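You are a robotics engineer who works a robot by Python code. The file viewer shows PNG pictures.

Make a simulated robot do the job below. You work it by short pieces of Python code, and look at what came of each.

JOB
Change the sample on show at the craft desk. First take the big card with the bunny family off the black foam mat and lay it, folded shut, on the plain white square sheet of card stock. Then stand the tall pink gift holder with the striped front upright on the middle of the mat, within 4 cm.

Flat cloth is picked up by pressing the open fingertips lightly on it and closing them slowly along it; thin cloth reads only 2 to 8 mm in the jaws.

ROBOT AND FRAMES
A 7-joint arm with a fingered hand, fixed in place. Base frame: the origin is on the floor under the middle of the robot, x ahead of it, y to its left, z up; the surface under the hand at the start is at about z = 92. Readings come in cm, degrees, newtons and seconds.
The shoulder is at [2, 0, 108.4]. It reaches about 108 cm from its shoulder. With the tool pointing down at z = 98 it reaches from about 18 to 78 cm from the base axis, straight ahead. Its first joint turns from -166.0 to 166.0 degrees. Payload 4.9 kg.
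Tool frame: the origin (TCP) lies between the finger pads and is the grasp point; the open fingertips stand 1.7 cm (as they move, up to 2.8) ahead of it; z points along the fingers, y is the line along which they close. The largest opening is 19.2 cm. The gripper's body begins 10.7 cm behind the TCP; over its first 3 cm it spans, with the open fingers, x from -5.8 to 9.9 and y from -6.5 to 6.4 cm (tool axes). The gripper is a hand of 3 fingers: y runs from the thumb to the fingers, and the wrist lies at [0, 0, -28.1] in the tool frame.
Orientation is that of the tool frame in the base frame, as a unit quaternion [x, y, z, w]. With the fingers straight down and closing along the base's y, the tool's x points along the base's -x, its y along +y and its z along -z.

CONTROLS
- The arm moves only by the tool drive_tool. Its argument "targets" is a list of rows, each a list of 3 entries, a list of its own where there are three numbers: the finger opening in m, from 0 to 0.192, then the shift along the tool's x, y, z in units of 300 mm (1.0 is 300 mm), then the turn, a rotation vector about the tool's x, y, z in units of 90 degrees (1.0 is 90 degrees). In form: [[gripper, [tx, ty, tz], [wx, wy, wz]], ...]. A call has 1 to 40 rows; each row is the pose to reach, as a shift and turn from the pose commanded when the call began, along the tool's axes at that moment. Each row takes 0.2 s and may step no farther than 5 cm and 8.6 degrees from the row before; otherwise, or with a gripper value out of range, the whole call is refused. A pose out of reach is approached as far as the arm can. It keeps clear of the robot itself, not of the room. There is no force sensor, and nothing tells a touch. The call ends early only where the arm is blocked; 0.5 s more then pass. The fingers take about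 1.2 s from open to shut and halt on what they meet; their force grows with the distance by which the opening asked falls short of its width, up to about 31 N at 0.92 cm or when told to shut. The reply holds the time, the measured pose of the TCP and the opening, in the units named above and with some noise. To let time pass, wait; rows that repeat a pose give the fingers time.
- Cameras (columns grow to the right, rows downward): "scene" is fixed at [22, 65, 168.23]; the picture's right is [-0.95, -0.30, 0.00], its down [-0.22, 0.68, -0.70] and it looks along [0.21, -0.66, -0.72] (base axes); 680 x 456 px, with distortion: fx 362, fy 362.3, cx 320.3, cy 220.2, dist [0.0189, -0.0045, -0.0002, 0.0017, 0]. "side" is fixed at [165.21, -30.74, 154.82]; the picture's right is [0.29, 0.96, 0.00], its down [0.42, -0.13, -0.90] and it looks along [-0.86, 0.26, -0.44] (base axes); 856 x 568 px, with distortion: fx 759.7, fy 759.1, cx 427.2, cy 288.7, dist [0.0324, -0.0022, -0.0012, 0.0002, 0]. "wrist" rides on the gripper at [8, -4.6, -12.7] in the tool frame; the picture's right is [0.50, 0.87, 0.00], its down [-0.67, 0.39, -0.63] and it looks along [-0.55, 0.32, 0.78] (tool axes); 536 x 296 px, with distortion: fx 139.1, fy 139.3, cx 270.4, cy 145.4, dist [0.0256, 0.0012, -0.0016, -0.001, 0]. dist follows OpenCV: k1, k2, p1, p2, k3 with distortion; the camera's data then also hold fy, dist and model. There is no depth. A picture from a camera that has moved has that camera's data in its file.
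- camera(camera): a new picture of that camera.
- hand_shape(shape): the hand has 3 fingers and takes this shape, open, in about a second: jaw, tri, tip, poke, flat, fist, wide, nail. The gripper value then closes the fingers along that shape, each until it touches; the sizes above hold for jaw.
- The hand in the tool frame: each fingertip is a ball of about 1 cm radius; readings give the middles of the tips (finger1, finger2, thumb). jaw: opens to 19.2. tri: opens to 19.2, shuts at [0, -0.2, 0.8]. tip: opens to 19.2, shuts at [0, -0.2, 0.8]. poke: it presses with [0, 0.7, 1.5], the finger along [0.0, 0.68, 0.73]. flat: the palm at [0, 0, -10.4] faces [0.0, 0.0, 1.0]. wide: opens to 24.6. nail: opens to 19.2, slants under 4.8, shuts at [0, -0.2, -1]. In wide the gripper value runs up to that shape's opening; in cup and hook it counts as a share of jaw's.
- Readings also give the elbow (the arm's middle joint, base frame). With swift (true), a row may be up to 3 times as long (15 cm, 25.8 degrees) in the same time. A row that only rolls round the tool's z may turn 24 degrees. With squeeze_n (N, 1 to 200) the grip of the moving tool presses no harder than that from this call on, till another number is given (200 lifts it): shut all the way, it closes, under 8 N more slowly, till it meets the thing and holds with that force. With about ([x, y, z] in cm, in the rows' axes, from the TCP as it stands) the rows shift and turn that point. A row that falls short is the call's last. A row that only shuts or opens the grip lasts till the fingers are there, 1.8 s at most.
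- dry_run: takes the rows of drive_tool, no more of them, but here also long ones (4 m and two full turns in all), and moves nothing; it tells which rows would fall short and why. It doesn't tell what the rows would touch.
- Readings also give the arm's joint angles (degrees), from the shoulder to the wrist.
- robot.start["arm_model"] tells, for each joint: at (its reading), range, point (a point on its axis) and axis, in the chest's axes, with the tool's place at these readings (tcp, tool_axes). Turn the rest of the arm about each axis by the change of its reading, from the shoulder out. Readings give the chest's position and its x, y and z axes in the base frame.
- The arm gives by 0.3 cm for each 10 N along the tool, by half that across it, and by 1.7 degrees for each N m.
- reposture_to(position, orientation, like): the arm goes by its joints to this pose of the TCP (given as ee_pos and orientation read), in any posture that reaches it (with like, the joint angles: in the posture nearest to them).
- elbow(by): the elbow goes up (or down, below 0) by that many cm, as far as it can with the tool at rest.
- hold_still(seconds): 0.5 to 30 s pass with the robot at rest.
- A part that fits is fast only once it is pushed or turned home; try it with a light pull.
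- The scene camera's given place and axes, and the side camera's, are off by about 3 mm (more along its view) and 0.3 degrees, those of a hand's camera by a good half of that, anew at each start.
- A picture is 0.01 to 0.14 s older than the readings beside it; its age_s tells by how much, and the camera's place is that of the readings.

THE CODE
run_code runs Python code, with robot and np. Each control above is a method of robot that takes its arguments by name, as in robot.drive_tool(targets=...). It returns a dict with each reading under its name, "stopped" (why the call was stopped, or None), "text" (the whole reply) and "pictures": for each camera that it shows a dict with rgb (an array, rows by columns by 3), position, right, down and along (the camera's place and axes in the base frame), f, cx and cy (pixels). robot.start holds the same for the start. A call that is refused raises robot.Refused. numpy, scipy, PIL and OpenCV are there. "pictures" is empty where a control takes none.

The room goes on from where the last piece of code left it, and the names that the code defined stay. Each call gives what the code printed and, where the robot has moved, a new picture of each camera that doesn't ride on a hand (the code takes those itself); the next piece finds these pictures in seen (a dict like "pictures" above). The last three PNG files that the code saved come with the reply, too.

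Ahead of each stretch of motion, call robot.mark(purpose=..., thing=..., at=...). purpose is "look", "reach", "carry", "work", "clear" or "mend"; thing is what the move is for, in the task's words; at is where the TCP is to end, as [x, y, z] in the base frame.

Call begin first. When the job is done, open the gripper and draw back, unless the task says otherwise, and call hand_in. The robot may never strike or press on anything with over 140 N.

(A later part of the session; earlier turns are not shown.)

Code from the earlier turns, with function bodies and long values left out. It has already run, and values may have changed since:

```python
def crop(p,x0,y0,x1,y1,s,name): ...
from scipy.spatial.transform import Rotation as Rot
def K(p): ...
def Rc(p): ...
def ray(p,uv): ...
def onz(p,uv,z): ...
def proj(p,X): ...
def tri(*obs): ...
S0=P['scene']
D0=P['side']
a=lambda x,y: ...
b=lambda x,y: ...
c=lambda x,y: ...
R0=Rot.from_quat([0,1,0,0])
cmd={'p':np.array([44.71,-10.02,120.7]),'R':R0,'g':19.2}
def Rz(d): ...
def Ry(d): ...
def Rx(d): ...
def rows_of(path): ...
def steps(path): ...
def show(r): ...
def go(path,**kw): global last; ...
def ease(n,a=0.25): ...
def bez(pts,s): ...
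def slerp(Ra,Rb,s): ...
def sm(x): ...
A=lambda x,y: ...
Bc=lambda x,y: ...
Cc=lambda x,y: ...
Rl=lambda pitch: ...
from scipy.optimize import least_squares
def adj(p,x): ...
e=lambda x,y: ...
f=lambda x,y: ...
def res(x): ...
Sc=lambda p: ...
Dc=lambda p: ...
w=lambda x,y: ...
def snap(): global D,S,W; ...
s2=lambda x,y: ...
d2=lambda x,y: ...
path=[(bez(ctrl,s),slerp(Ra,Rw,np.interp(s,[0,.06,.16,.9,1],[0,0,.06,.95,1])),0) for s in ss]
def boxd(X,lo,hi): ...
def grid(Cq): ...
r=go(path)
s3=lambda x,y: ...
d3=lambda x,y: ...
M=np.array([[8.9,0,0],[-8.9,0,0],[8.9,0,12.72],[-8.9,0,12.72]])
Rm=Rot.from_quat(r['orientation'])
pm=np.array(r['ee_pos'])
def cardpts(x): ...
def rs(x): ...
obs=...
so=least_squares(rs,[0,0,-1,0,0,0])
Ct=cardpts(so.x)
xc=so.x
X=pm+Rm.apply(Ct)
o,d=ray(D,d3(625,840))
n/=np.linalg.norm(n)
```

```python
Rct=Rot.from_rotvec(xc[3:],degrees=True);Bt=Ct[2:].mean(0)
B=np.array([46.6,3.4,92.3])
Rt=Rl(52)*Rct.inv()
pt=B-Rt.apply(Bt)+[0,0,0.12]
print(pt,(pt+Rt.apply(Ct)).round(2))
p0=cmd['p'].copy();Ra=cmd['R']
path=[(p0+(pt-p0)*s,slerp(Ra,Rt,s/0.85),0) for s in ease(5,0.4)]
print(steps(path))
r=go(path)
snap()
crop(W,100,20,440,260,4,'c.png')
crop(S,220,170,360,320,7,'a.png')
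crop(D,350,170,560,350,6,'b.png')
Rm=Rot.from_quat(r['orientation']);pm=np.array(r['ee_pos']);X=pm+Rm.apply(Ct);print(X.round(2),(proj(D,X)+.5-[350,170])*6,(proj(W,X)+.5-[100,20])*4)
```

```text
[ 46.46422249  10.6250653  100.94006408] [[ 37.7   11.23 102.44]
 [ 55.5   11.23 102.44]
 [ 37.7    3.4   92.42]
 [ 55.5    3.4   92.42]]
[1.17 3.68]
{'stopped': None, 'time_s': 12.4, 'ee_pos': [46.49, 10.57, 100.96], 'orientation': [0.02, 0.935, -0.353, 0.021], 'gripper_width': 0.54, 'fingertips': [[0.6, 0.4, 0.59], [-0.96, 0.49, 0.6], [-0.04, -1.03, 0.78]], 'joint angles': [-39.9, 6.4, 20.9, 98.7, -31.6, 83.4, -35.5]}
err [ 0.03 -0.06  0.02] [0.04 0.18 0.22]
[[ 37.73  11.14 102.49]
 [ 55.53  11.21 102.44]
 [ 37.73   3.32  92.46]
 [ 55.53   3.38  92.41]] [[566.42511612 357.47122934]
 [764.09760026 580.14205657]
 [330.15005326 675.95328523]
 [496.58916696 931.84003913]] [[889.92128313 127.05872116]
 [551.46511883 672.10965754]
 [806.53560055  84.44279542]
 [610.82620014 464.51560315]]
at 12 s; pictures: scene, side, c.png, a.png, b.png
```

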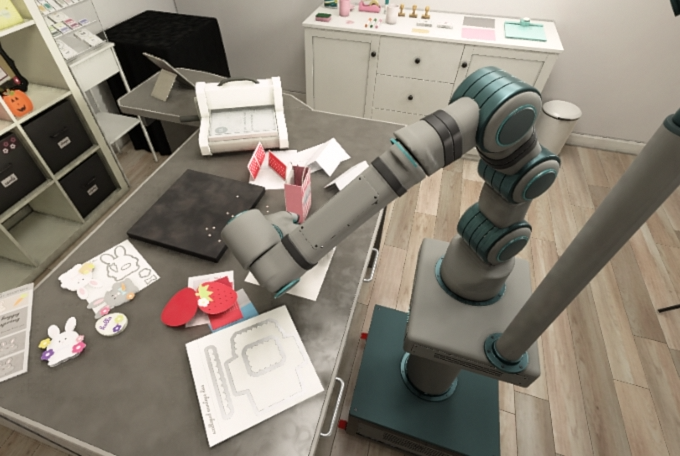

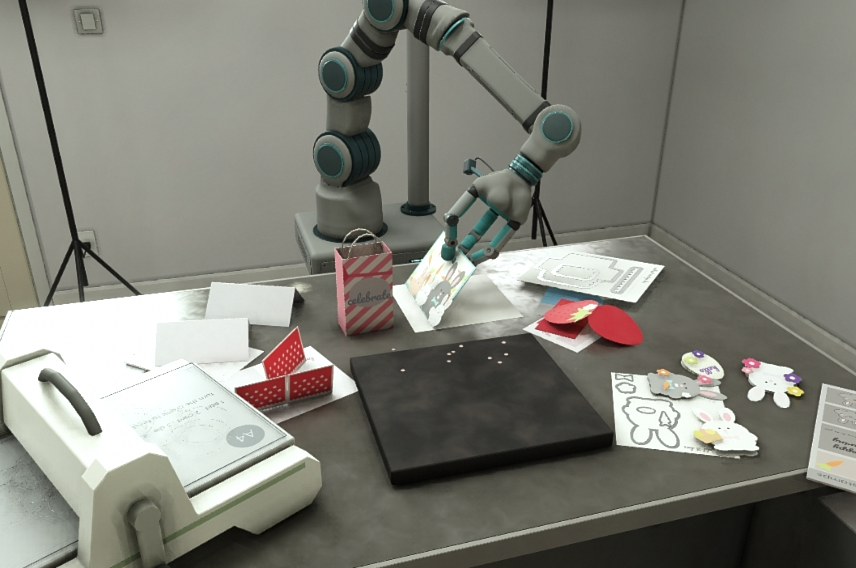

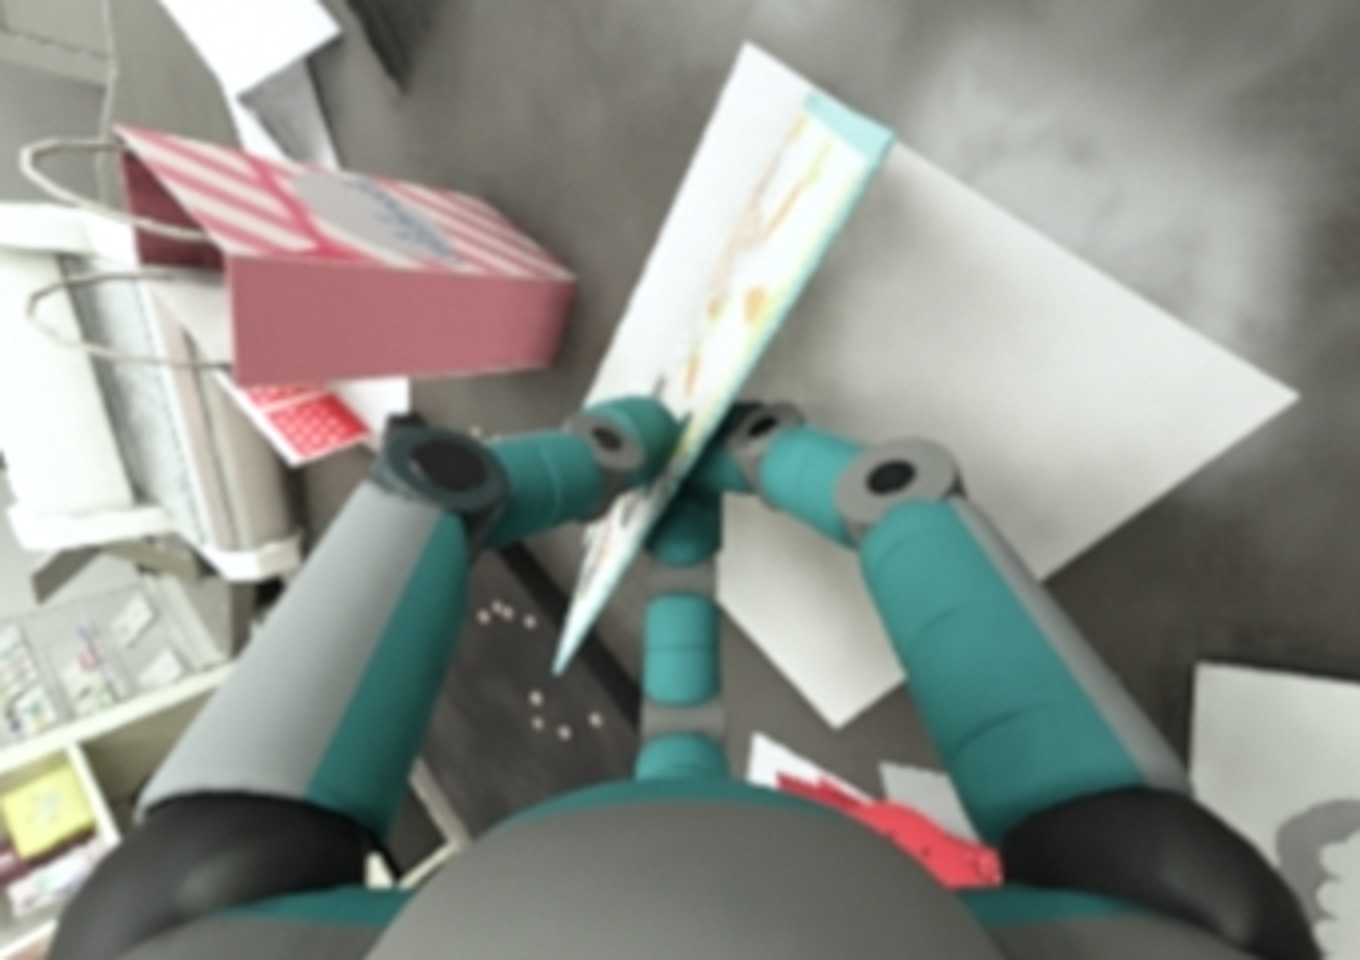

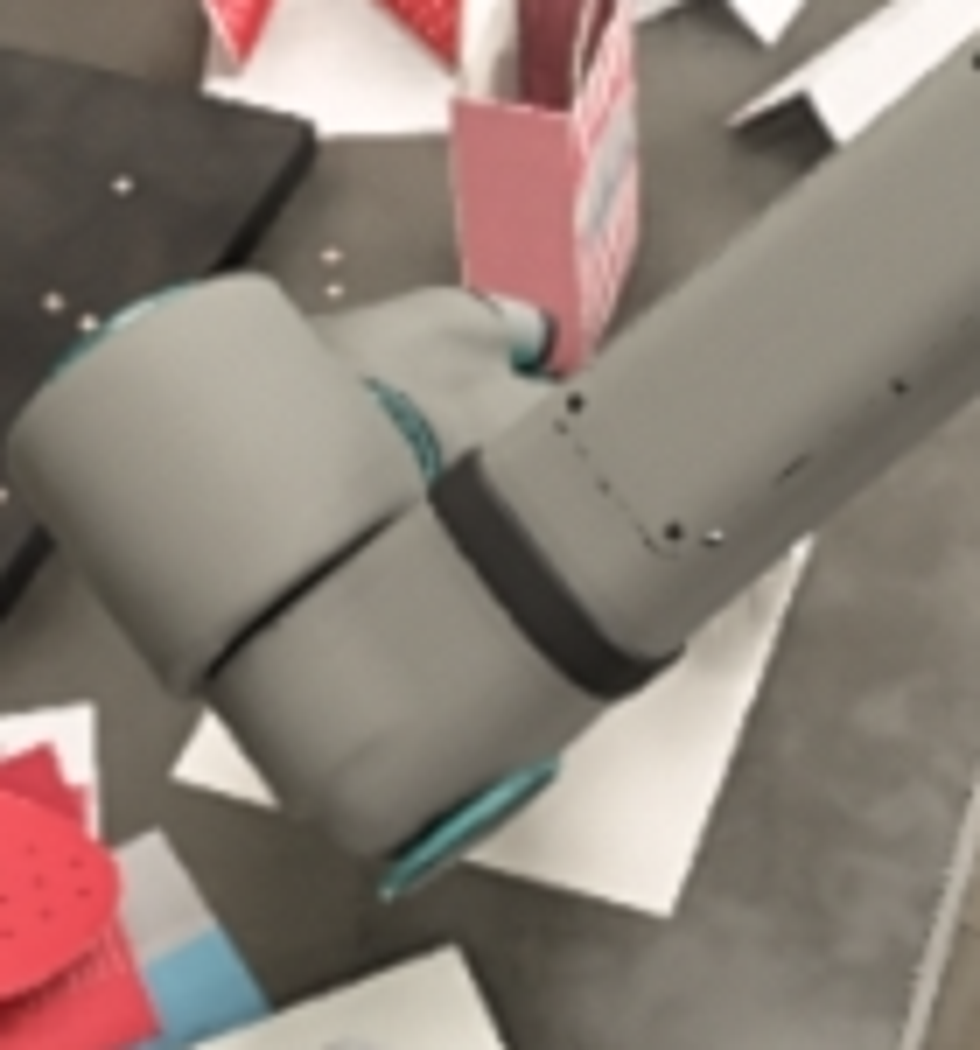

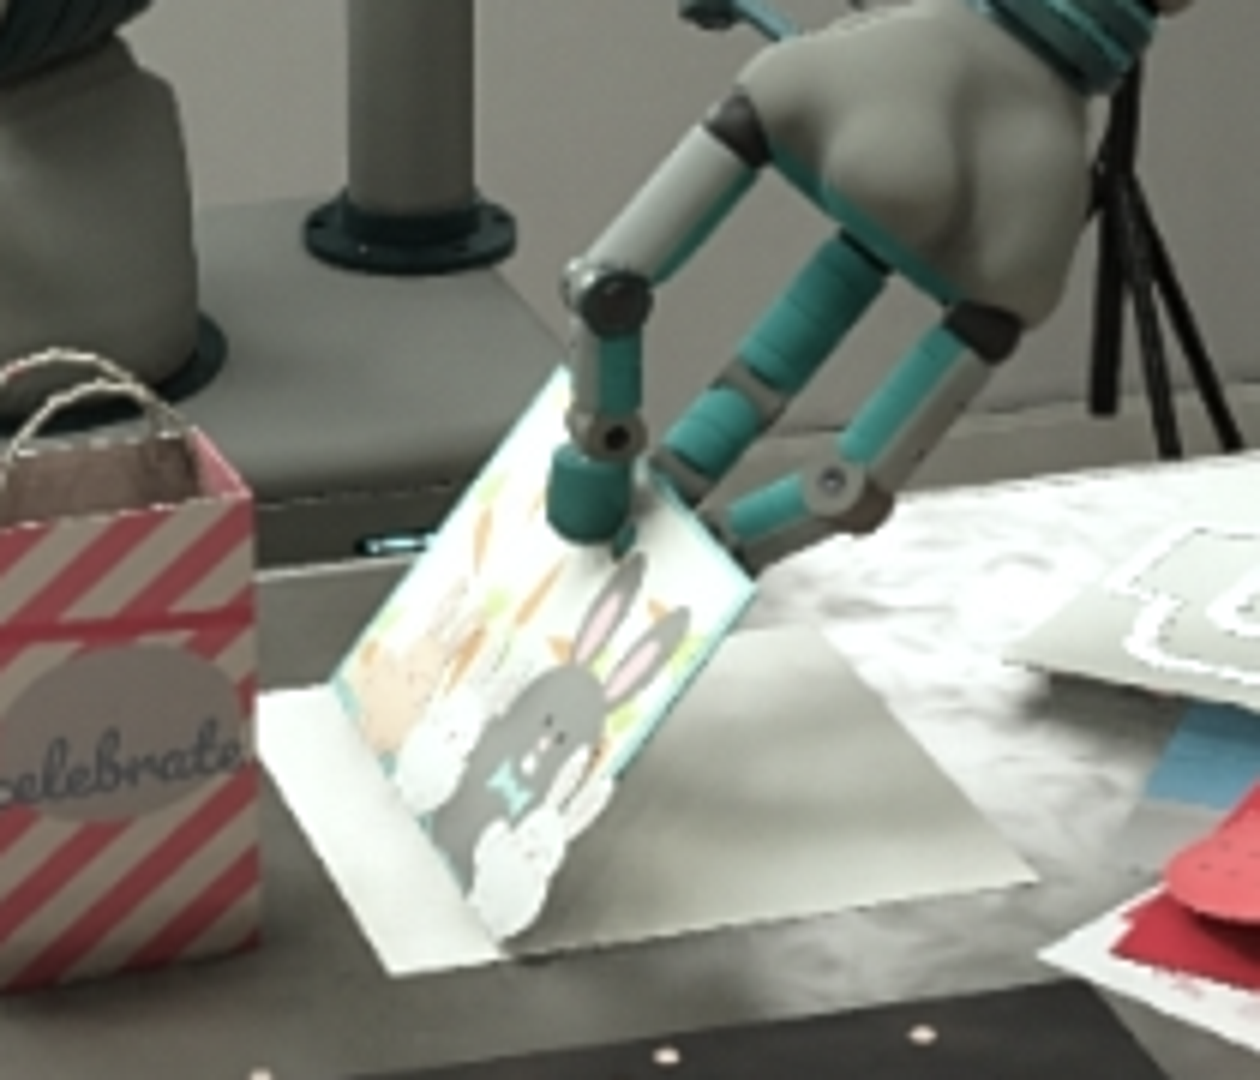

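```python
Ft=np.array([0,1.35,0.8])
p1=cmd['p']+[0,0.08,-0.28];Ra=cmd['R']
F0=p1+Ra.apply(Ft);Bz=np.array([46.55,3.4,92.15])
v=F0-Bz;rad0=np.hypot(v[1],v[2]);an0=np.degrees(np.arctan2(v[2],v[1]));print(F0,rad0,an0)
Rend=Rl(50)
path=[(p1,Ra,0),(p1,Ra,3.5)]
for s in ease(8,0.35):
    an=np.radians(an0+(8.0-an0)*s);rad=rad0+(12.1-rad0)*s
    F=np.array([F0[0]+(46.7-F0[0])*s,Bz[1]+rad*np.cos(an),Bz[2]+rad*np.sin(an)])
    R=slerp(Ra,Rend,s/0.7);path.append((F-R.apply(Ft),R,3.5));print(F.round(2))
print(steps(path));print(robot.dry_run(targets=rows_of(path))['text'])
r=go(path)
snap()
crop(W,100,20,440,260,4,'c.png')
crop(S,220,170,360,320,7,'a.png')
crop(D,350,190,600,370,5,'b.png')
print(np.array(r['ee_pos'])+Rot.from_quat(r['orientation']).apply(r['fingertips']))
```

```text
[46.5613021  11.18722336 99.16989659] 10.484264195422202 42.033501861125316
[46.57 11.43 99.  ]
[46.58 12.08 98.51]
[46.61 12.88 97.78]
[46.63 13.64 96.92]
[46.65 14.31 95.97]
[46.68 14.89 94.96]
[46.69 15.26 94.14]
[46.7  15.38 93.83]
[1.17 0.92]
every row is in reach
fingertips at the last pose, as now bent (base frame): [[46.1, 14.8, 94.6], [47.6, 14.9, 94.5], [46.7, 13.6, 95.4]]
{'stopped': None, 'time_s': 15.6, 'ee_pos': [46.75, 15.03, 95.08], 'orientation': [0.001, 0.94, -0.342, 0.0], 'gripper_width': 3.47, 'fingertips': [[2.29, 1.33, 0.76], [-2.31, 1.35, 0.79], [0.11, -2.85, 0.82]], 'joint angles': [-42.6, 14.2, 22.1, 93.6, -28.6, 81.0, -34.8]}
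err [ 0.05  0.17 -0.23] [ 0.01 -0.04 -0.11]
[[44.46198402 15.56497789 93.64146549]
 [49.06199189 15.5523809  93.60877205]
 [46.63408468 12.31960123 96.2830387 ]]
at 16 s; pictures: scene, side, c.png, a.png, b.png
```

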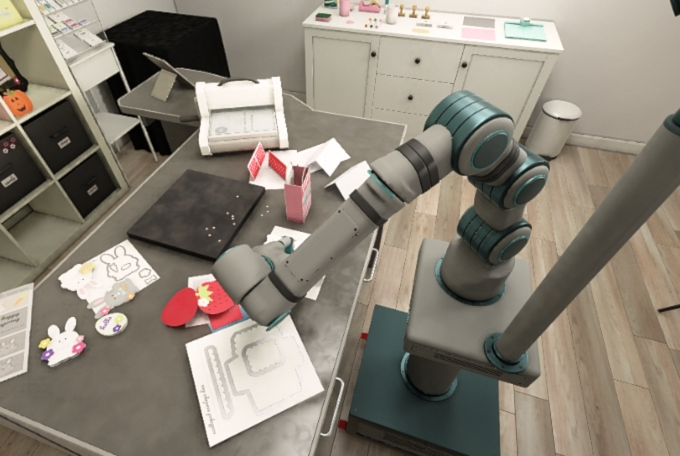

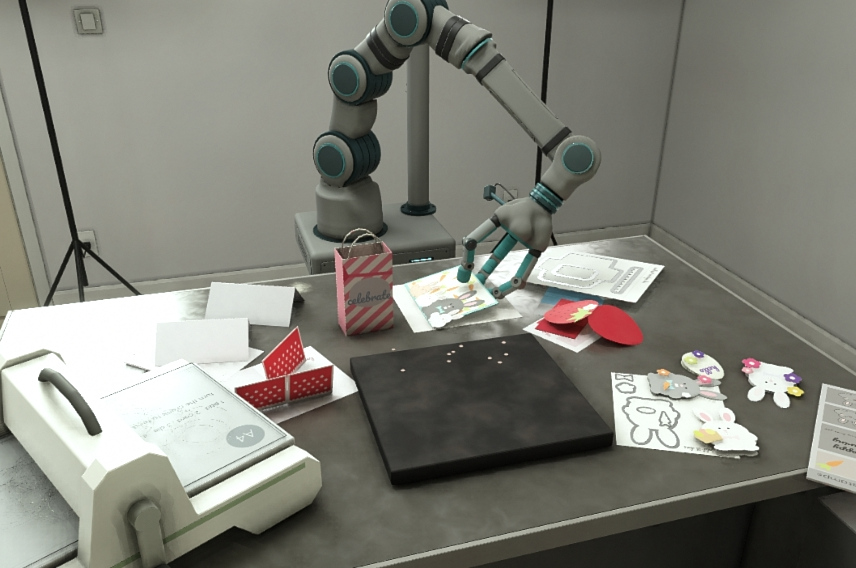

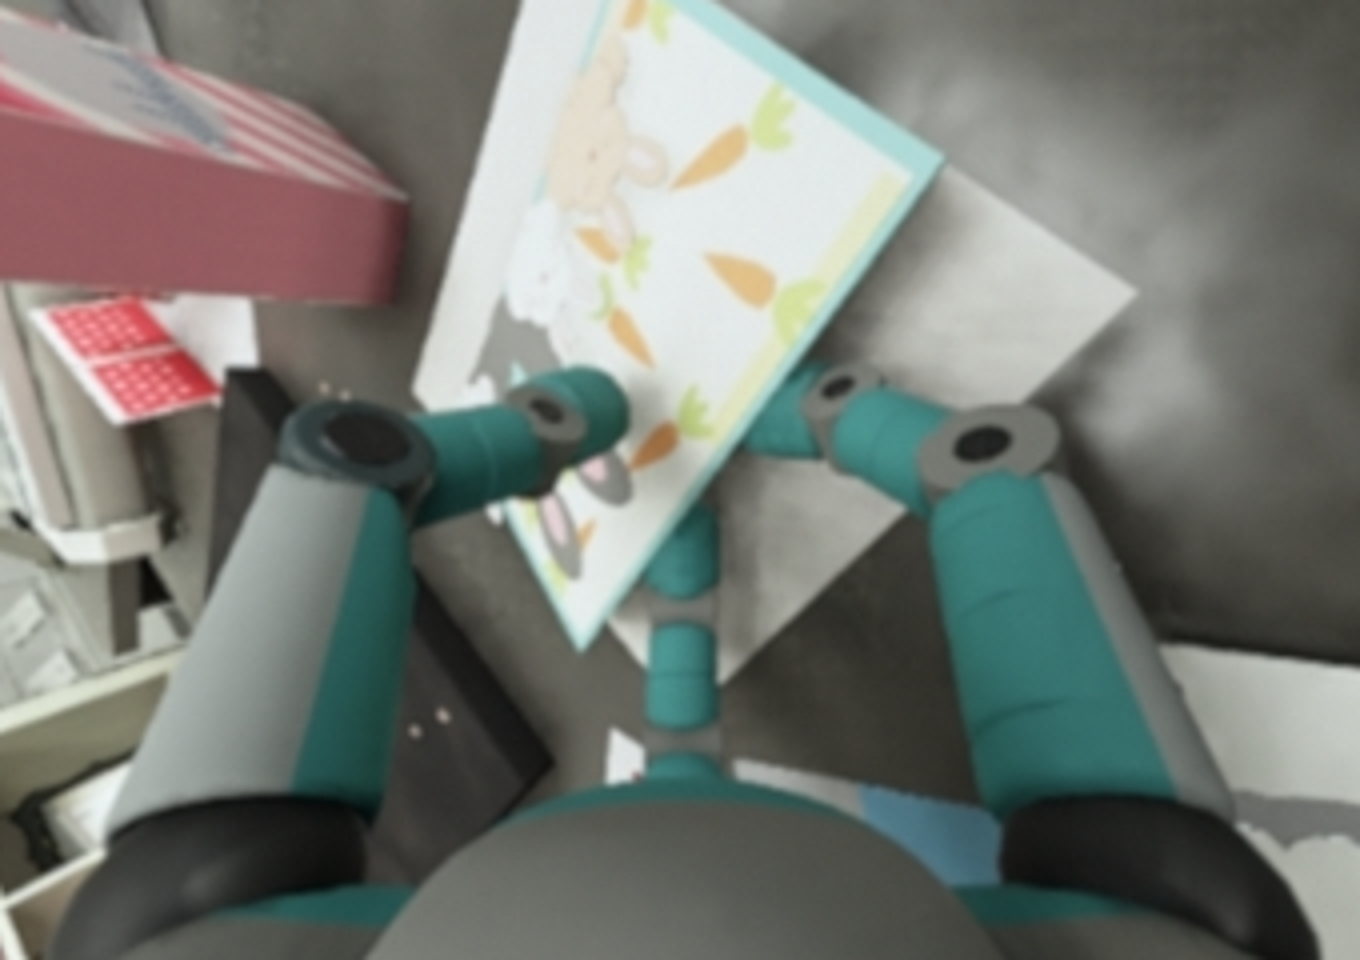

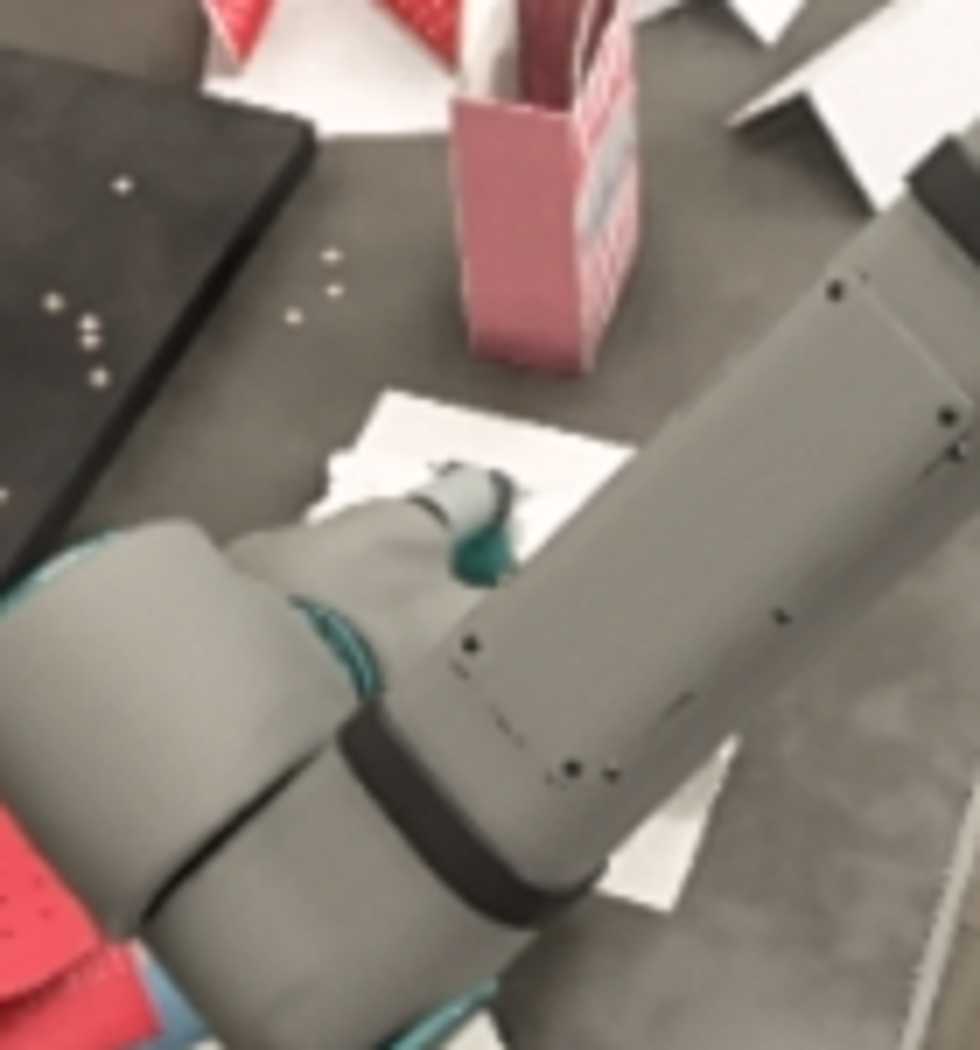

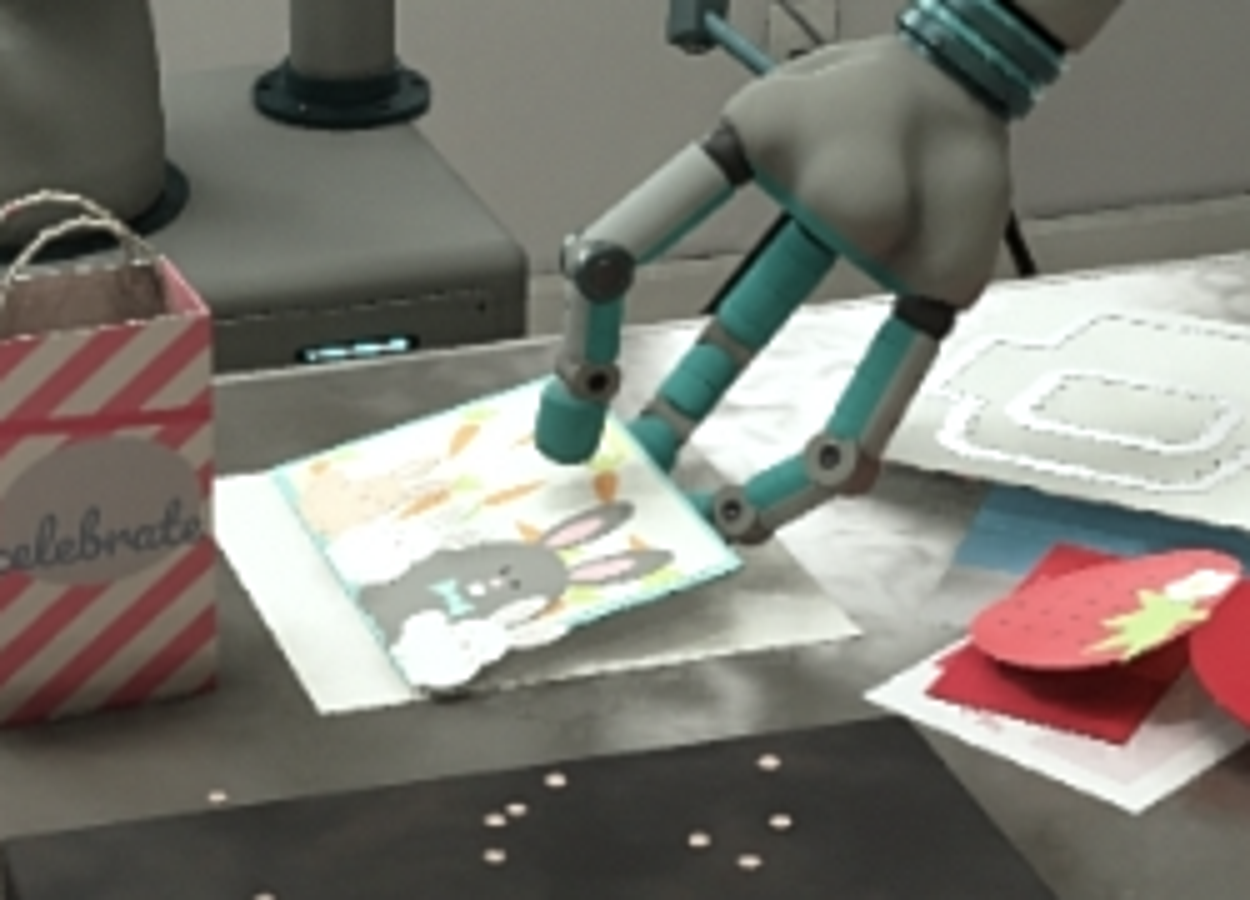

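```python
p0=cmd['p'].copy();Ra=cmd['R']
pe=p0+[0,3.4,7.0]
robot.mark(purpose='clear',thing='big card with the bunny family',at=[float(x) for x in pe])
offs=[(0.4,0.05),(1.1,0.08),(1.9,0.1),(2.7,0.3),(3.3,1.2),(3.6,3.0),(3.55,5.3),(3.4,7.0)]
pit=[50,50.5,51,52,54,57,60,62]
gs=[3.5,3.5,3.5,3.5,3.5,3.5,4.2,5]
path=[(p0+[0,dy,dz],Rl(pi),g) for (dy,dz),pi,g in zip(offs,pit,gs)]
for p,R,g in path: print((p+R.apply(Ft)).round(2))
r=go(path)
snap()
crop(W,100,0,440,240,4,'c.png')
crop(S,220,170,360,320,7,'a.png')
crop(D,350,190,600,370,5,'b.png')
```

```text
[46.7  15.78 93.88]
[46.7  16.5  93.92]
[46.7  17.31 93.94]
[46.7  18.13 94.15]
[46.7  18.78 95.07]
[46.7  19.16 96.91]
[46.7  19.18 99.25]
[ 46.7   19.08 100.97]
{'stopped': None, 'time_s': 17.7, 'ee_pos': [46.77, 18.2, 102.19], 'orientation': [-0.001, 0.97, -0.244, 0.001], 'gripper_width': 4.93, 'fingertips': [[2.93, 1.69, 0.82], [-3.06, 1.71, 0.74], [-0.01, -3.53, 0.79]], 'joint angles': [-41.8, 8.3, 17.6, 91.7, -20.8, 82.5, -41.8]}
err [ 0.07 -0.06 -0.12] [-0.24 -0.08  0.14]
at 18 s; pictures: scene, side, c.png, a.png, b.png
```

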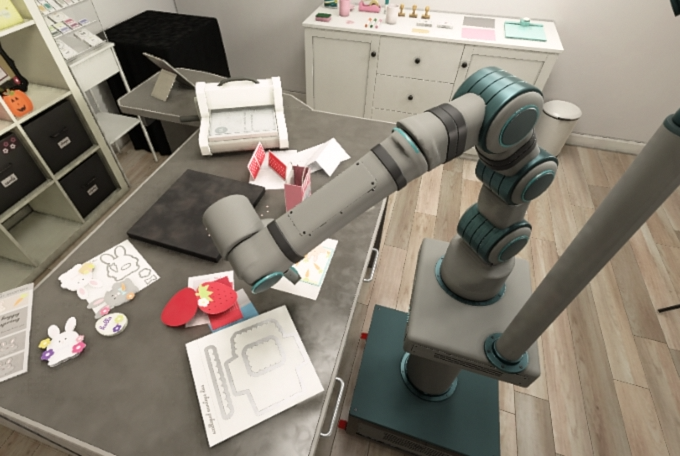

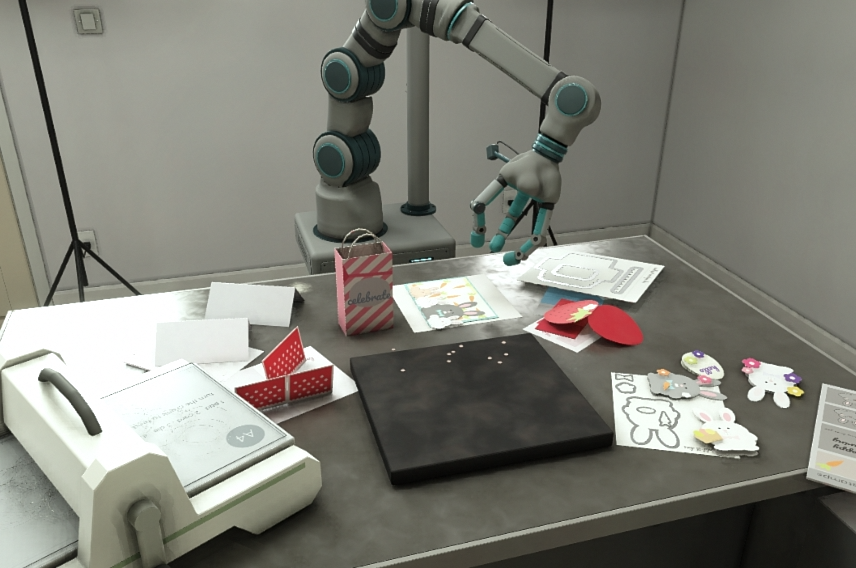

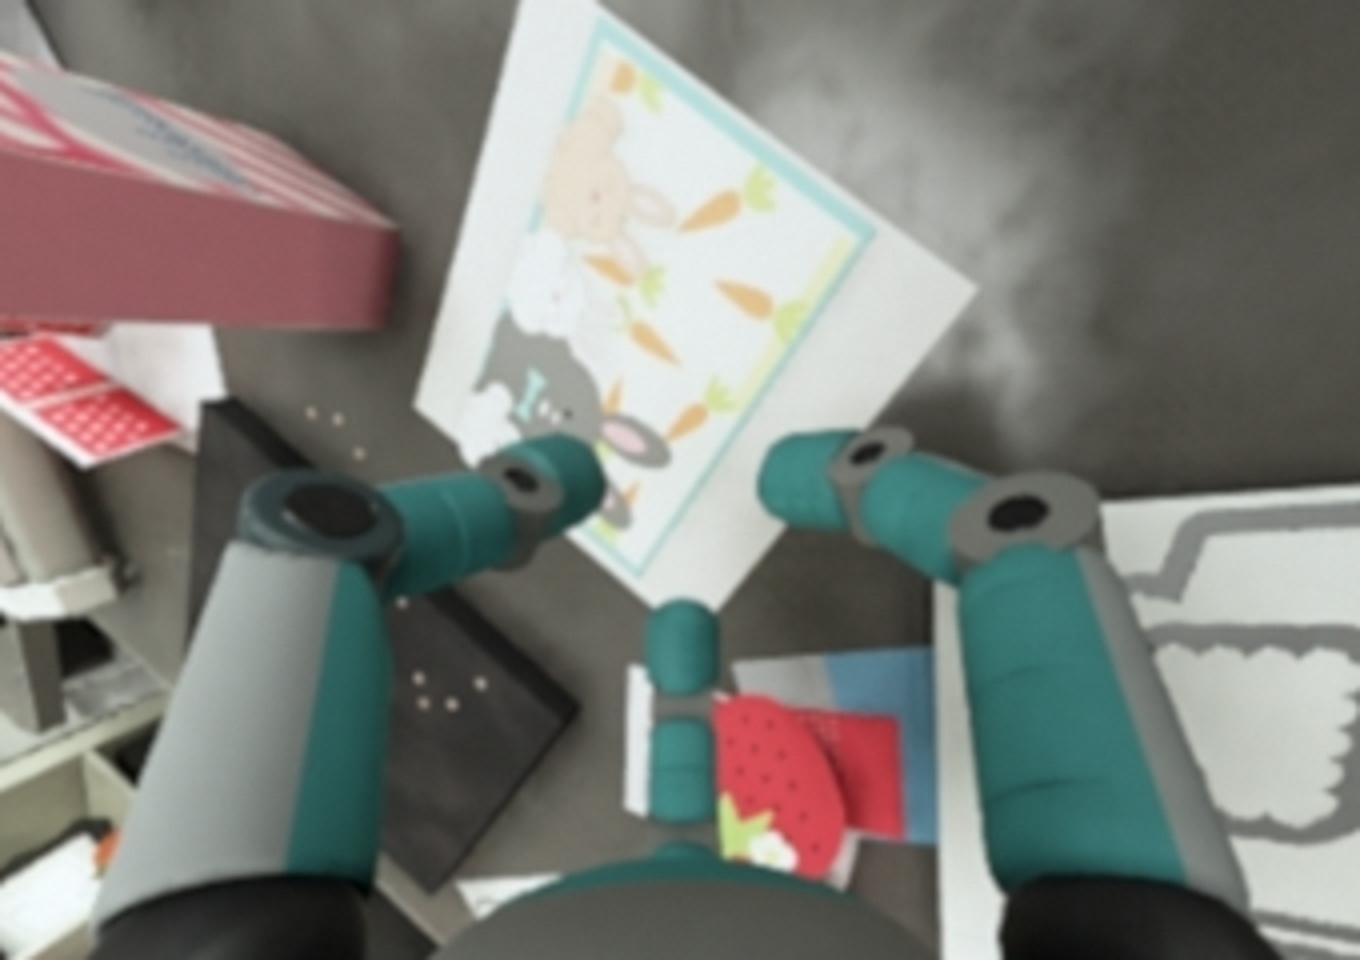

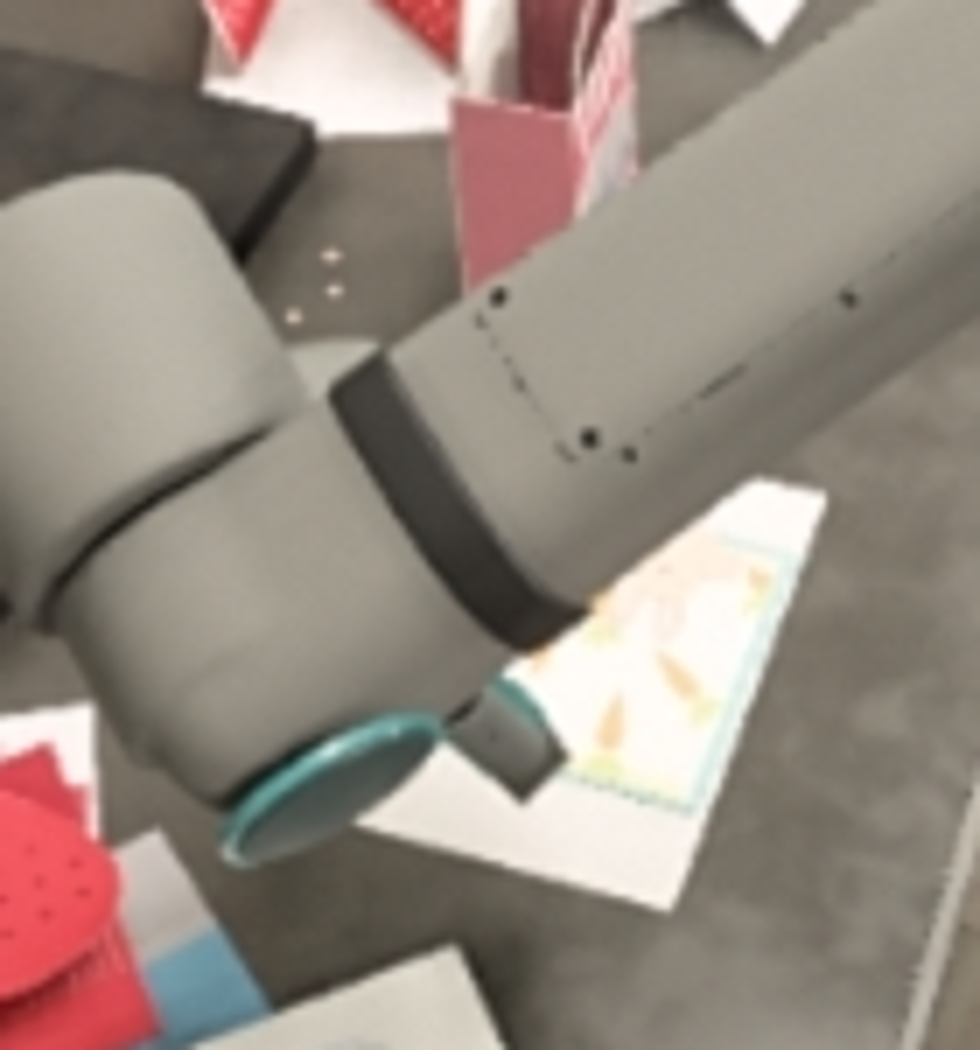

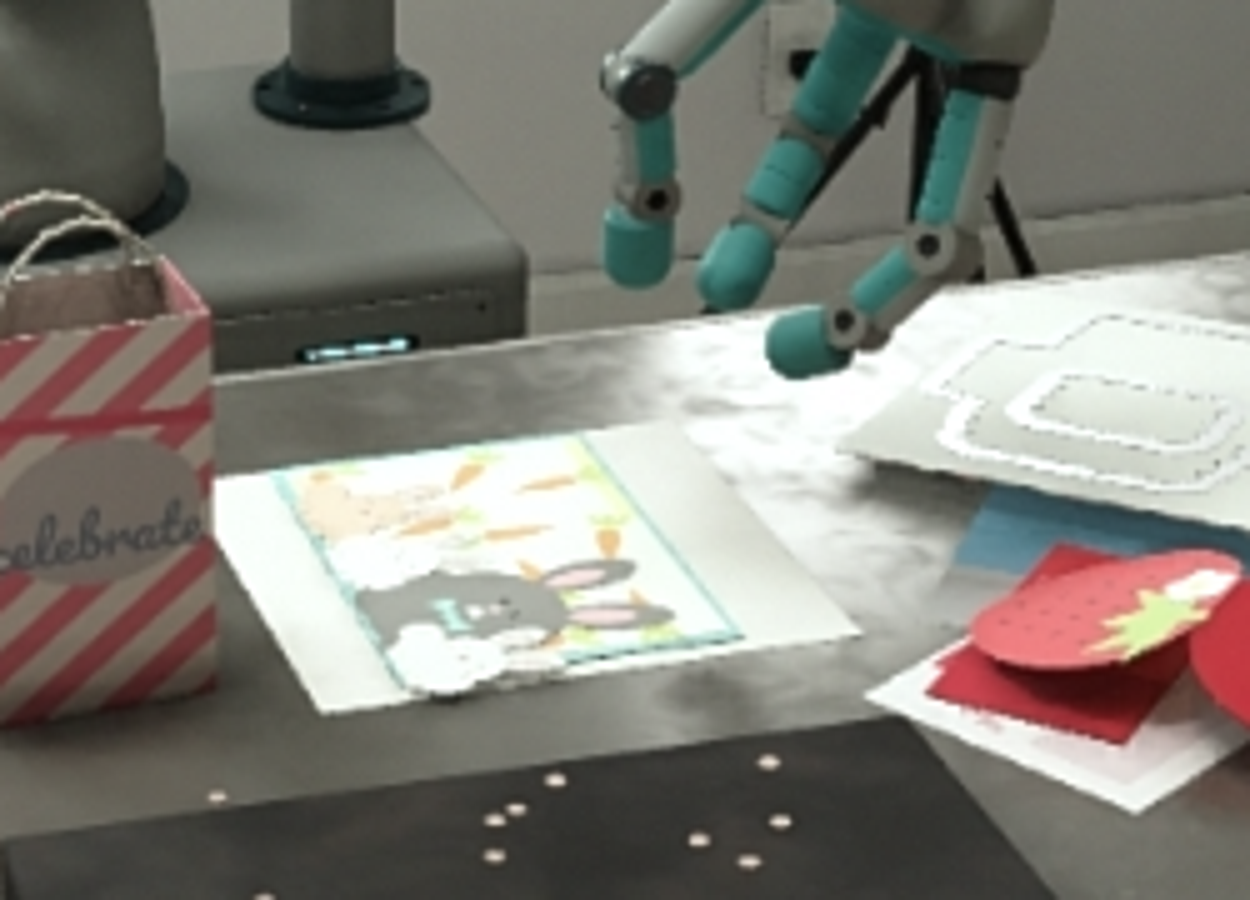

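```python
w0=lambda x,y:(100+x/4-.5,y/4-.5)
print('card',[onz(W,w0(*uv),92.2).round(1) for uv in [(600,14),(878,232),(640,579)]])
bagc=np.array([51.73,-7.46]);byaw=4.6
Rb=Rz(byaw)*Ry(-11)*Rz(-90)*R0
Fpt=np.r_[bagc,102.8]+Rz(byaw).apply([2.44+0.96,0,0])
pb=Fpt-Rb.apply([0,2.15,0.8]);print(pb)
def handpts(g):
    rt=g/2+0.96
    kn=np.interp(rt,[1.3,4.5,10.55],[4.7,6.7,8.4]);dj=np.interp(rt,[1.3,4.5,10.55],[2.9,6.0,9.9])
    J=np.array([[4.6,-10.2],[kn,-4.4],[dj,-0.8],[rt,0.8]]);Q=np.vstack([np.linspace(J[i],J[i+1],6) for i in range(3)])
    return np.vstack([np.c_[Q[:,0]*np.cos(t),Q[:,0]*np.sin(t),Q[:,1]] for t in np.radians([30,150,270])])
def bagclear(p,R,g,c=bagc,yaw=byaw,z0=92):
    X=Rz(-yaw).apply(p+R.apply(handpts(g))-np.r_[c,z0])
    return round(float(min(boxd(X,[-2.45,-4.17,0],[2.45,4.17,14.2]).min(),boxd(X,[-2.6,-3.1,14],[2.6,3.1,17.7]).min())-1.15),1)
p0=cmd['p'].copy();Ra=cmd['R']
ctrl=[p0,p0+[0.5,-3,12],np.array([51,0,121]),pb+[-0.6,0,17],pb+[-0.4,0,10],pb]
ss=ease(20,0.25)
path=[(bez(ctrl,s),slerp(Ra,Rb,np.interp(s,[0,.66,.76],[0,.95,1])),5+(12-5)*sm(s/0.6)) for s in ss]
print(steps(path))
for p,R,g in path: print(p.round(1),round(g,1),bagclear(p,R,g))
matc=np.array([79.2,1.8])
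Rp=Rz(-1-byaw)*Rb
pp=np.r_[matc,94]+Rz(-1-byaw).apply(pb-np.r_[bagc,92]);print(pp)
print(robot.dry_run(targets=rows_of(path+[(pb+[0,0,5],Rb,7),(pp+[0,0,3],Rp,7),(pp,Rp,7),(pp+[-2,0,9],Rp,12)]))['text'])
```

```text
card [array([37.9,  3.3, 92.2]), array([38. , 15.9, 92.2]), array([55.8, 15.8, 92.2])]
[ 52.86319241  -7.3688255  103.17506241]
[3.52 8.12]
[ 46.7  18.1 102.9] 5.0 16.6
[ 46.8  17.5 104.5] 5.1 16.0
[ 47.1  16.4 106.8] 5.3 15.0
[ 47.5  14.5 109.4] 5.9 13.8
[ 48.1  12.  111.9] 6.7 12.0
[ 48.7   9.3 113.9] 7.7 10.0
[ 49.3   6.6 115.5] 8.8 8.5
[ 49.9   3.9 116.6] 9.8 7.6
[ 50.5   1.5 117.2] 10.8 6.9
[ 51.   -0.7 117.3] 11.5 6.6
[ 51.4  -2.7 117. ] 11.9 6.0
[ 51.8  -4.2 116.3] 12.0 5.0
[ 52.   -5.4 115.1] 12.0 3.8
[ 52.3  -6.3 113.5] 12.0 2.7
[ 52.5  -6.9 111.5] 12.0 2.2
[ 52.6  -7.2 109.3] 12.0 2.0
[ 52.7  -7.3 107. ] 12.0 1.7
[ 52.8  -7.4 105. ] 12.0 1.7
[ 52.8  -7.4 103.6] 12.0 1.5
[ 52.9  -7.4 103.2] 12.0 1.3
[ 80.33668121   1.78015916 105.17506241]
every row is in reach
fingertips at the last pose, as now bent (base frame): [[80.2, 4.8, 113.7], [80.1, -1.2, 113.7], [75.1, 1.9, 112.7]]
at 18 s; pictures: scene, side
```

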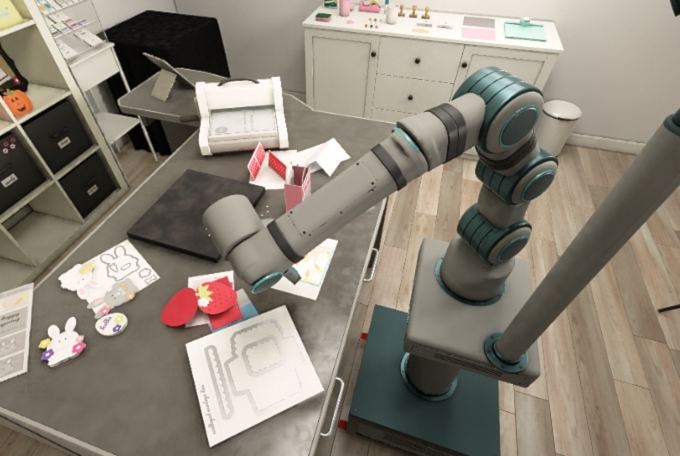

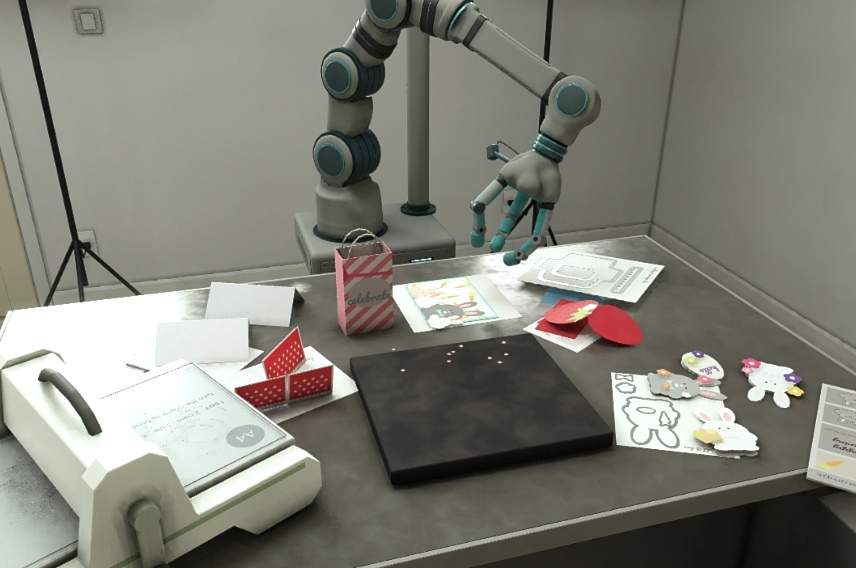

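```python
robot.mark(purpose='reach',thing='tall pink gift holder',at=[float(x) for x in pb])
r=go(path)
snap()
crop(W,100,0,440,240,4,'c.png')
crop(S,250,110,360,240,8,'a.png')
crop(D,300,170,440,350,6,'b.png')
print(np.array(r['ee_pos'])+Rot.from_quat(r['orientation']).apply(r['fingertips']))
```

```text
{'stopped': None, 'time_s': 22.2, 'ee_pos': [52.9, -7.31, 103.11], 'orientation': [0.674, 0.732, 0.07, 0.065], 'gripper_width': 11.87, 'fingertips': [[5.99, 3.58, 0.74], [-5.97, 3.36, 0.74], [-0.03, -6.9, 0.85]], 'joint angles': [1.1, -7.2, 19.2, 100.4, 1.3, 56.8, -6.4]}
err [ 0.04  0.06 -0.07] [-0.05  0.03  0.12]
[[ 56.05010724  -1.03956103 103.0598056 ]
 [ 56.8190103  -12.97680301 103.02752658]
 [ 46.31276518  -7.88571396 100.9628412 ]]
at 22 s; pictures: scene, side, c.png, a.png, b.png
```

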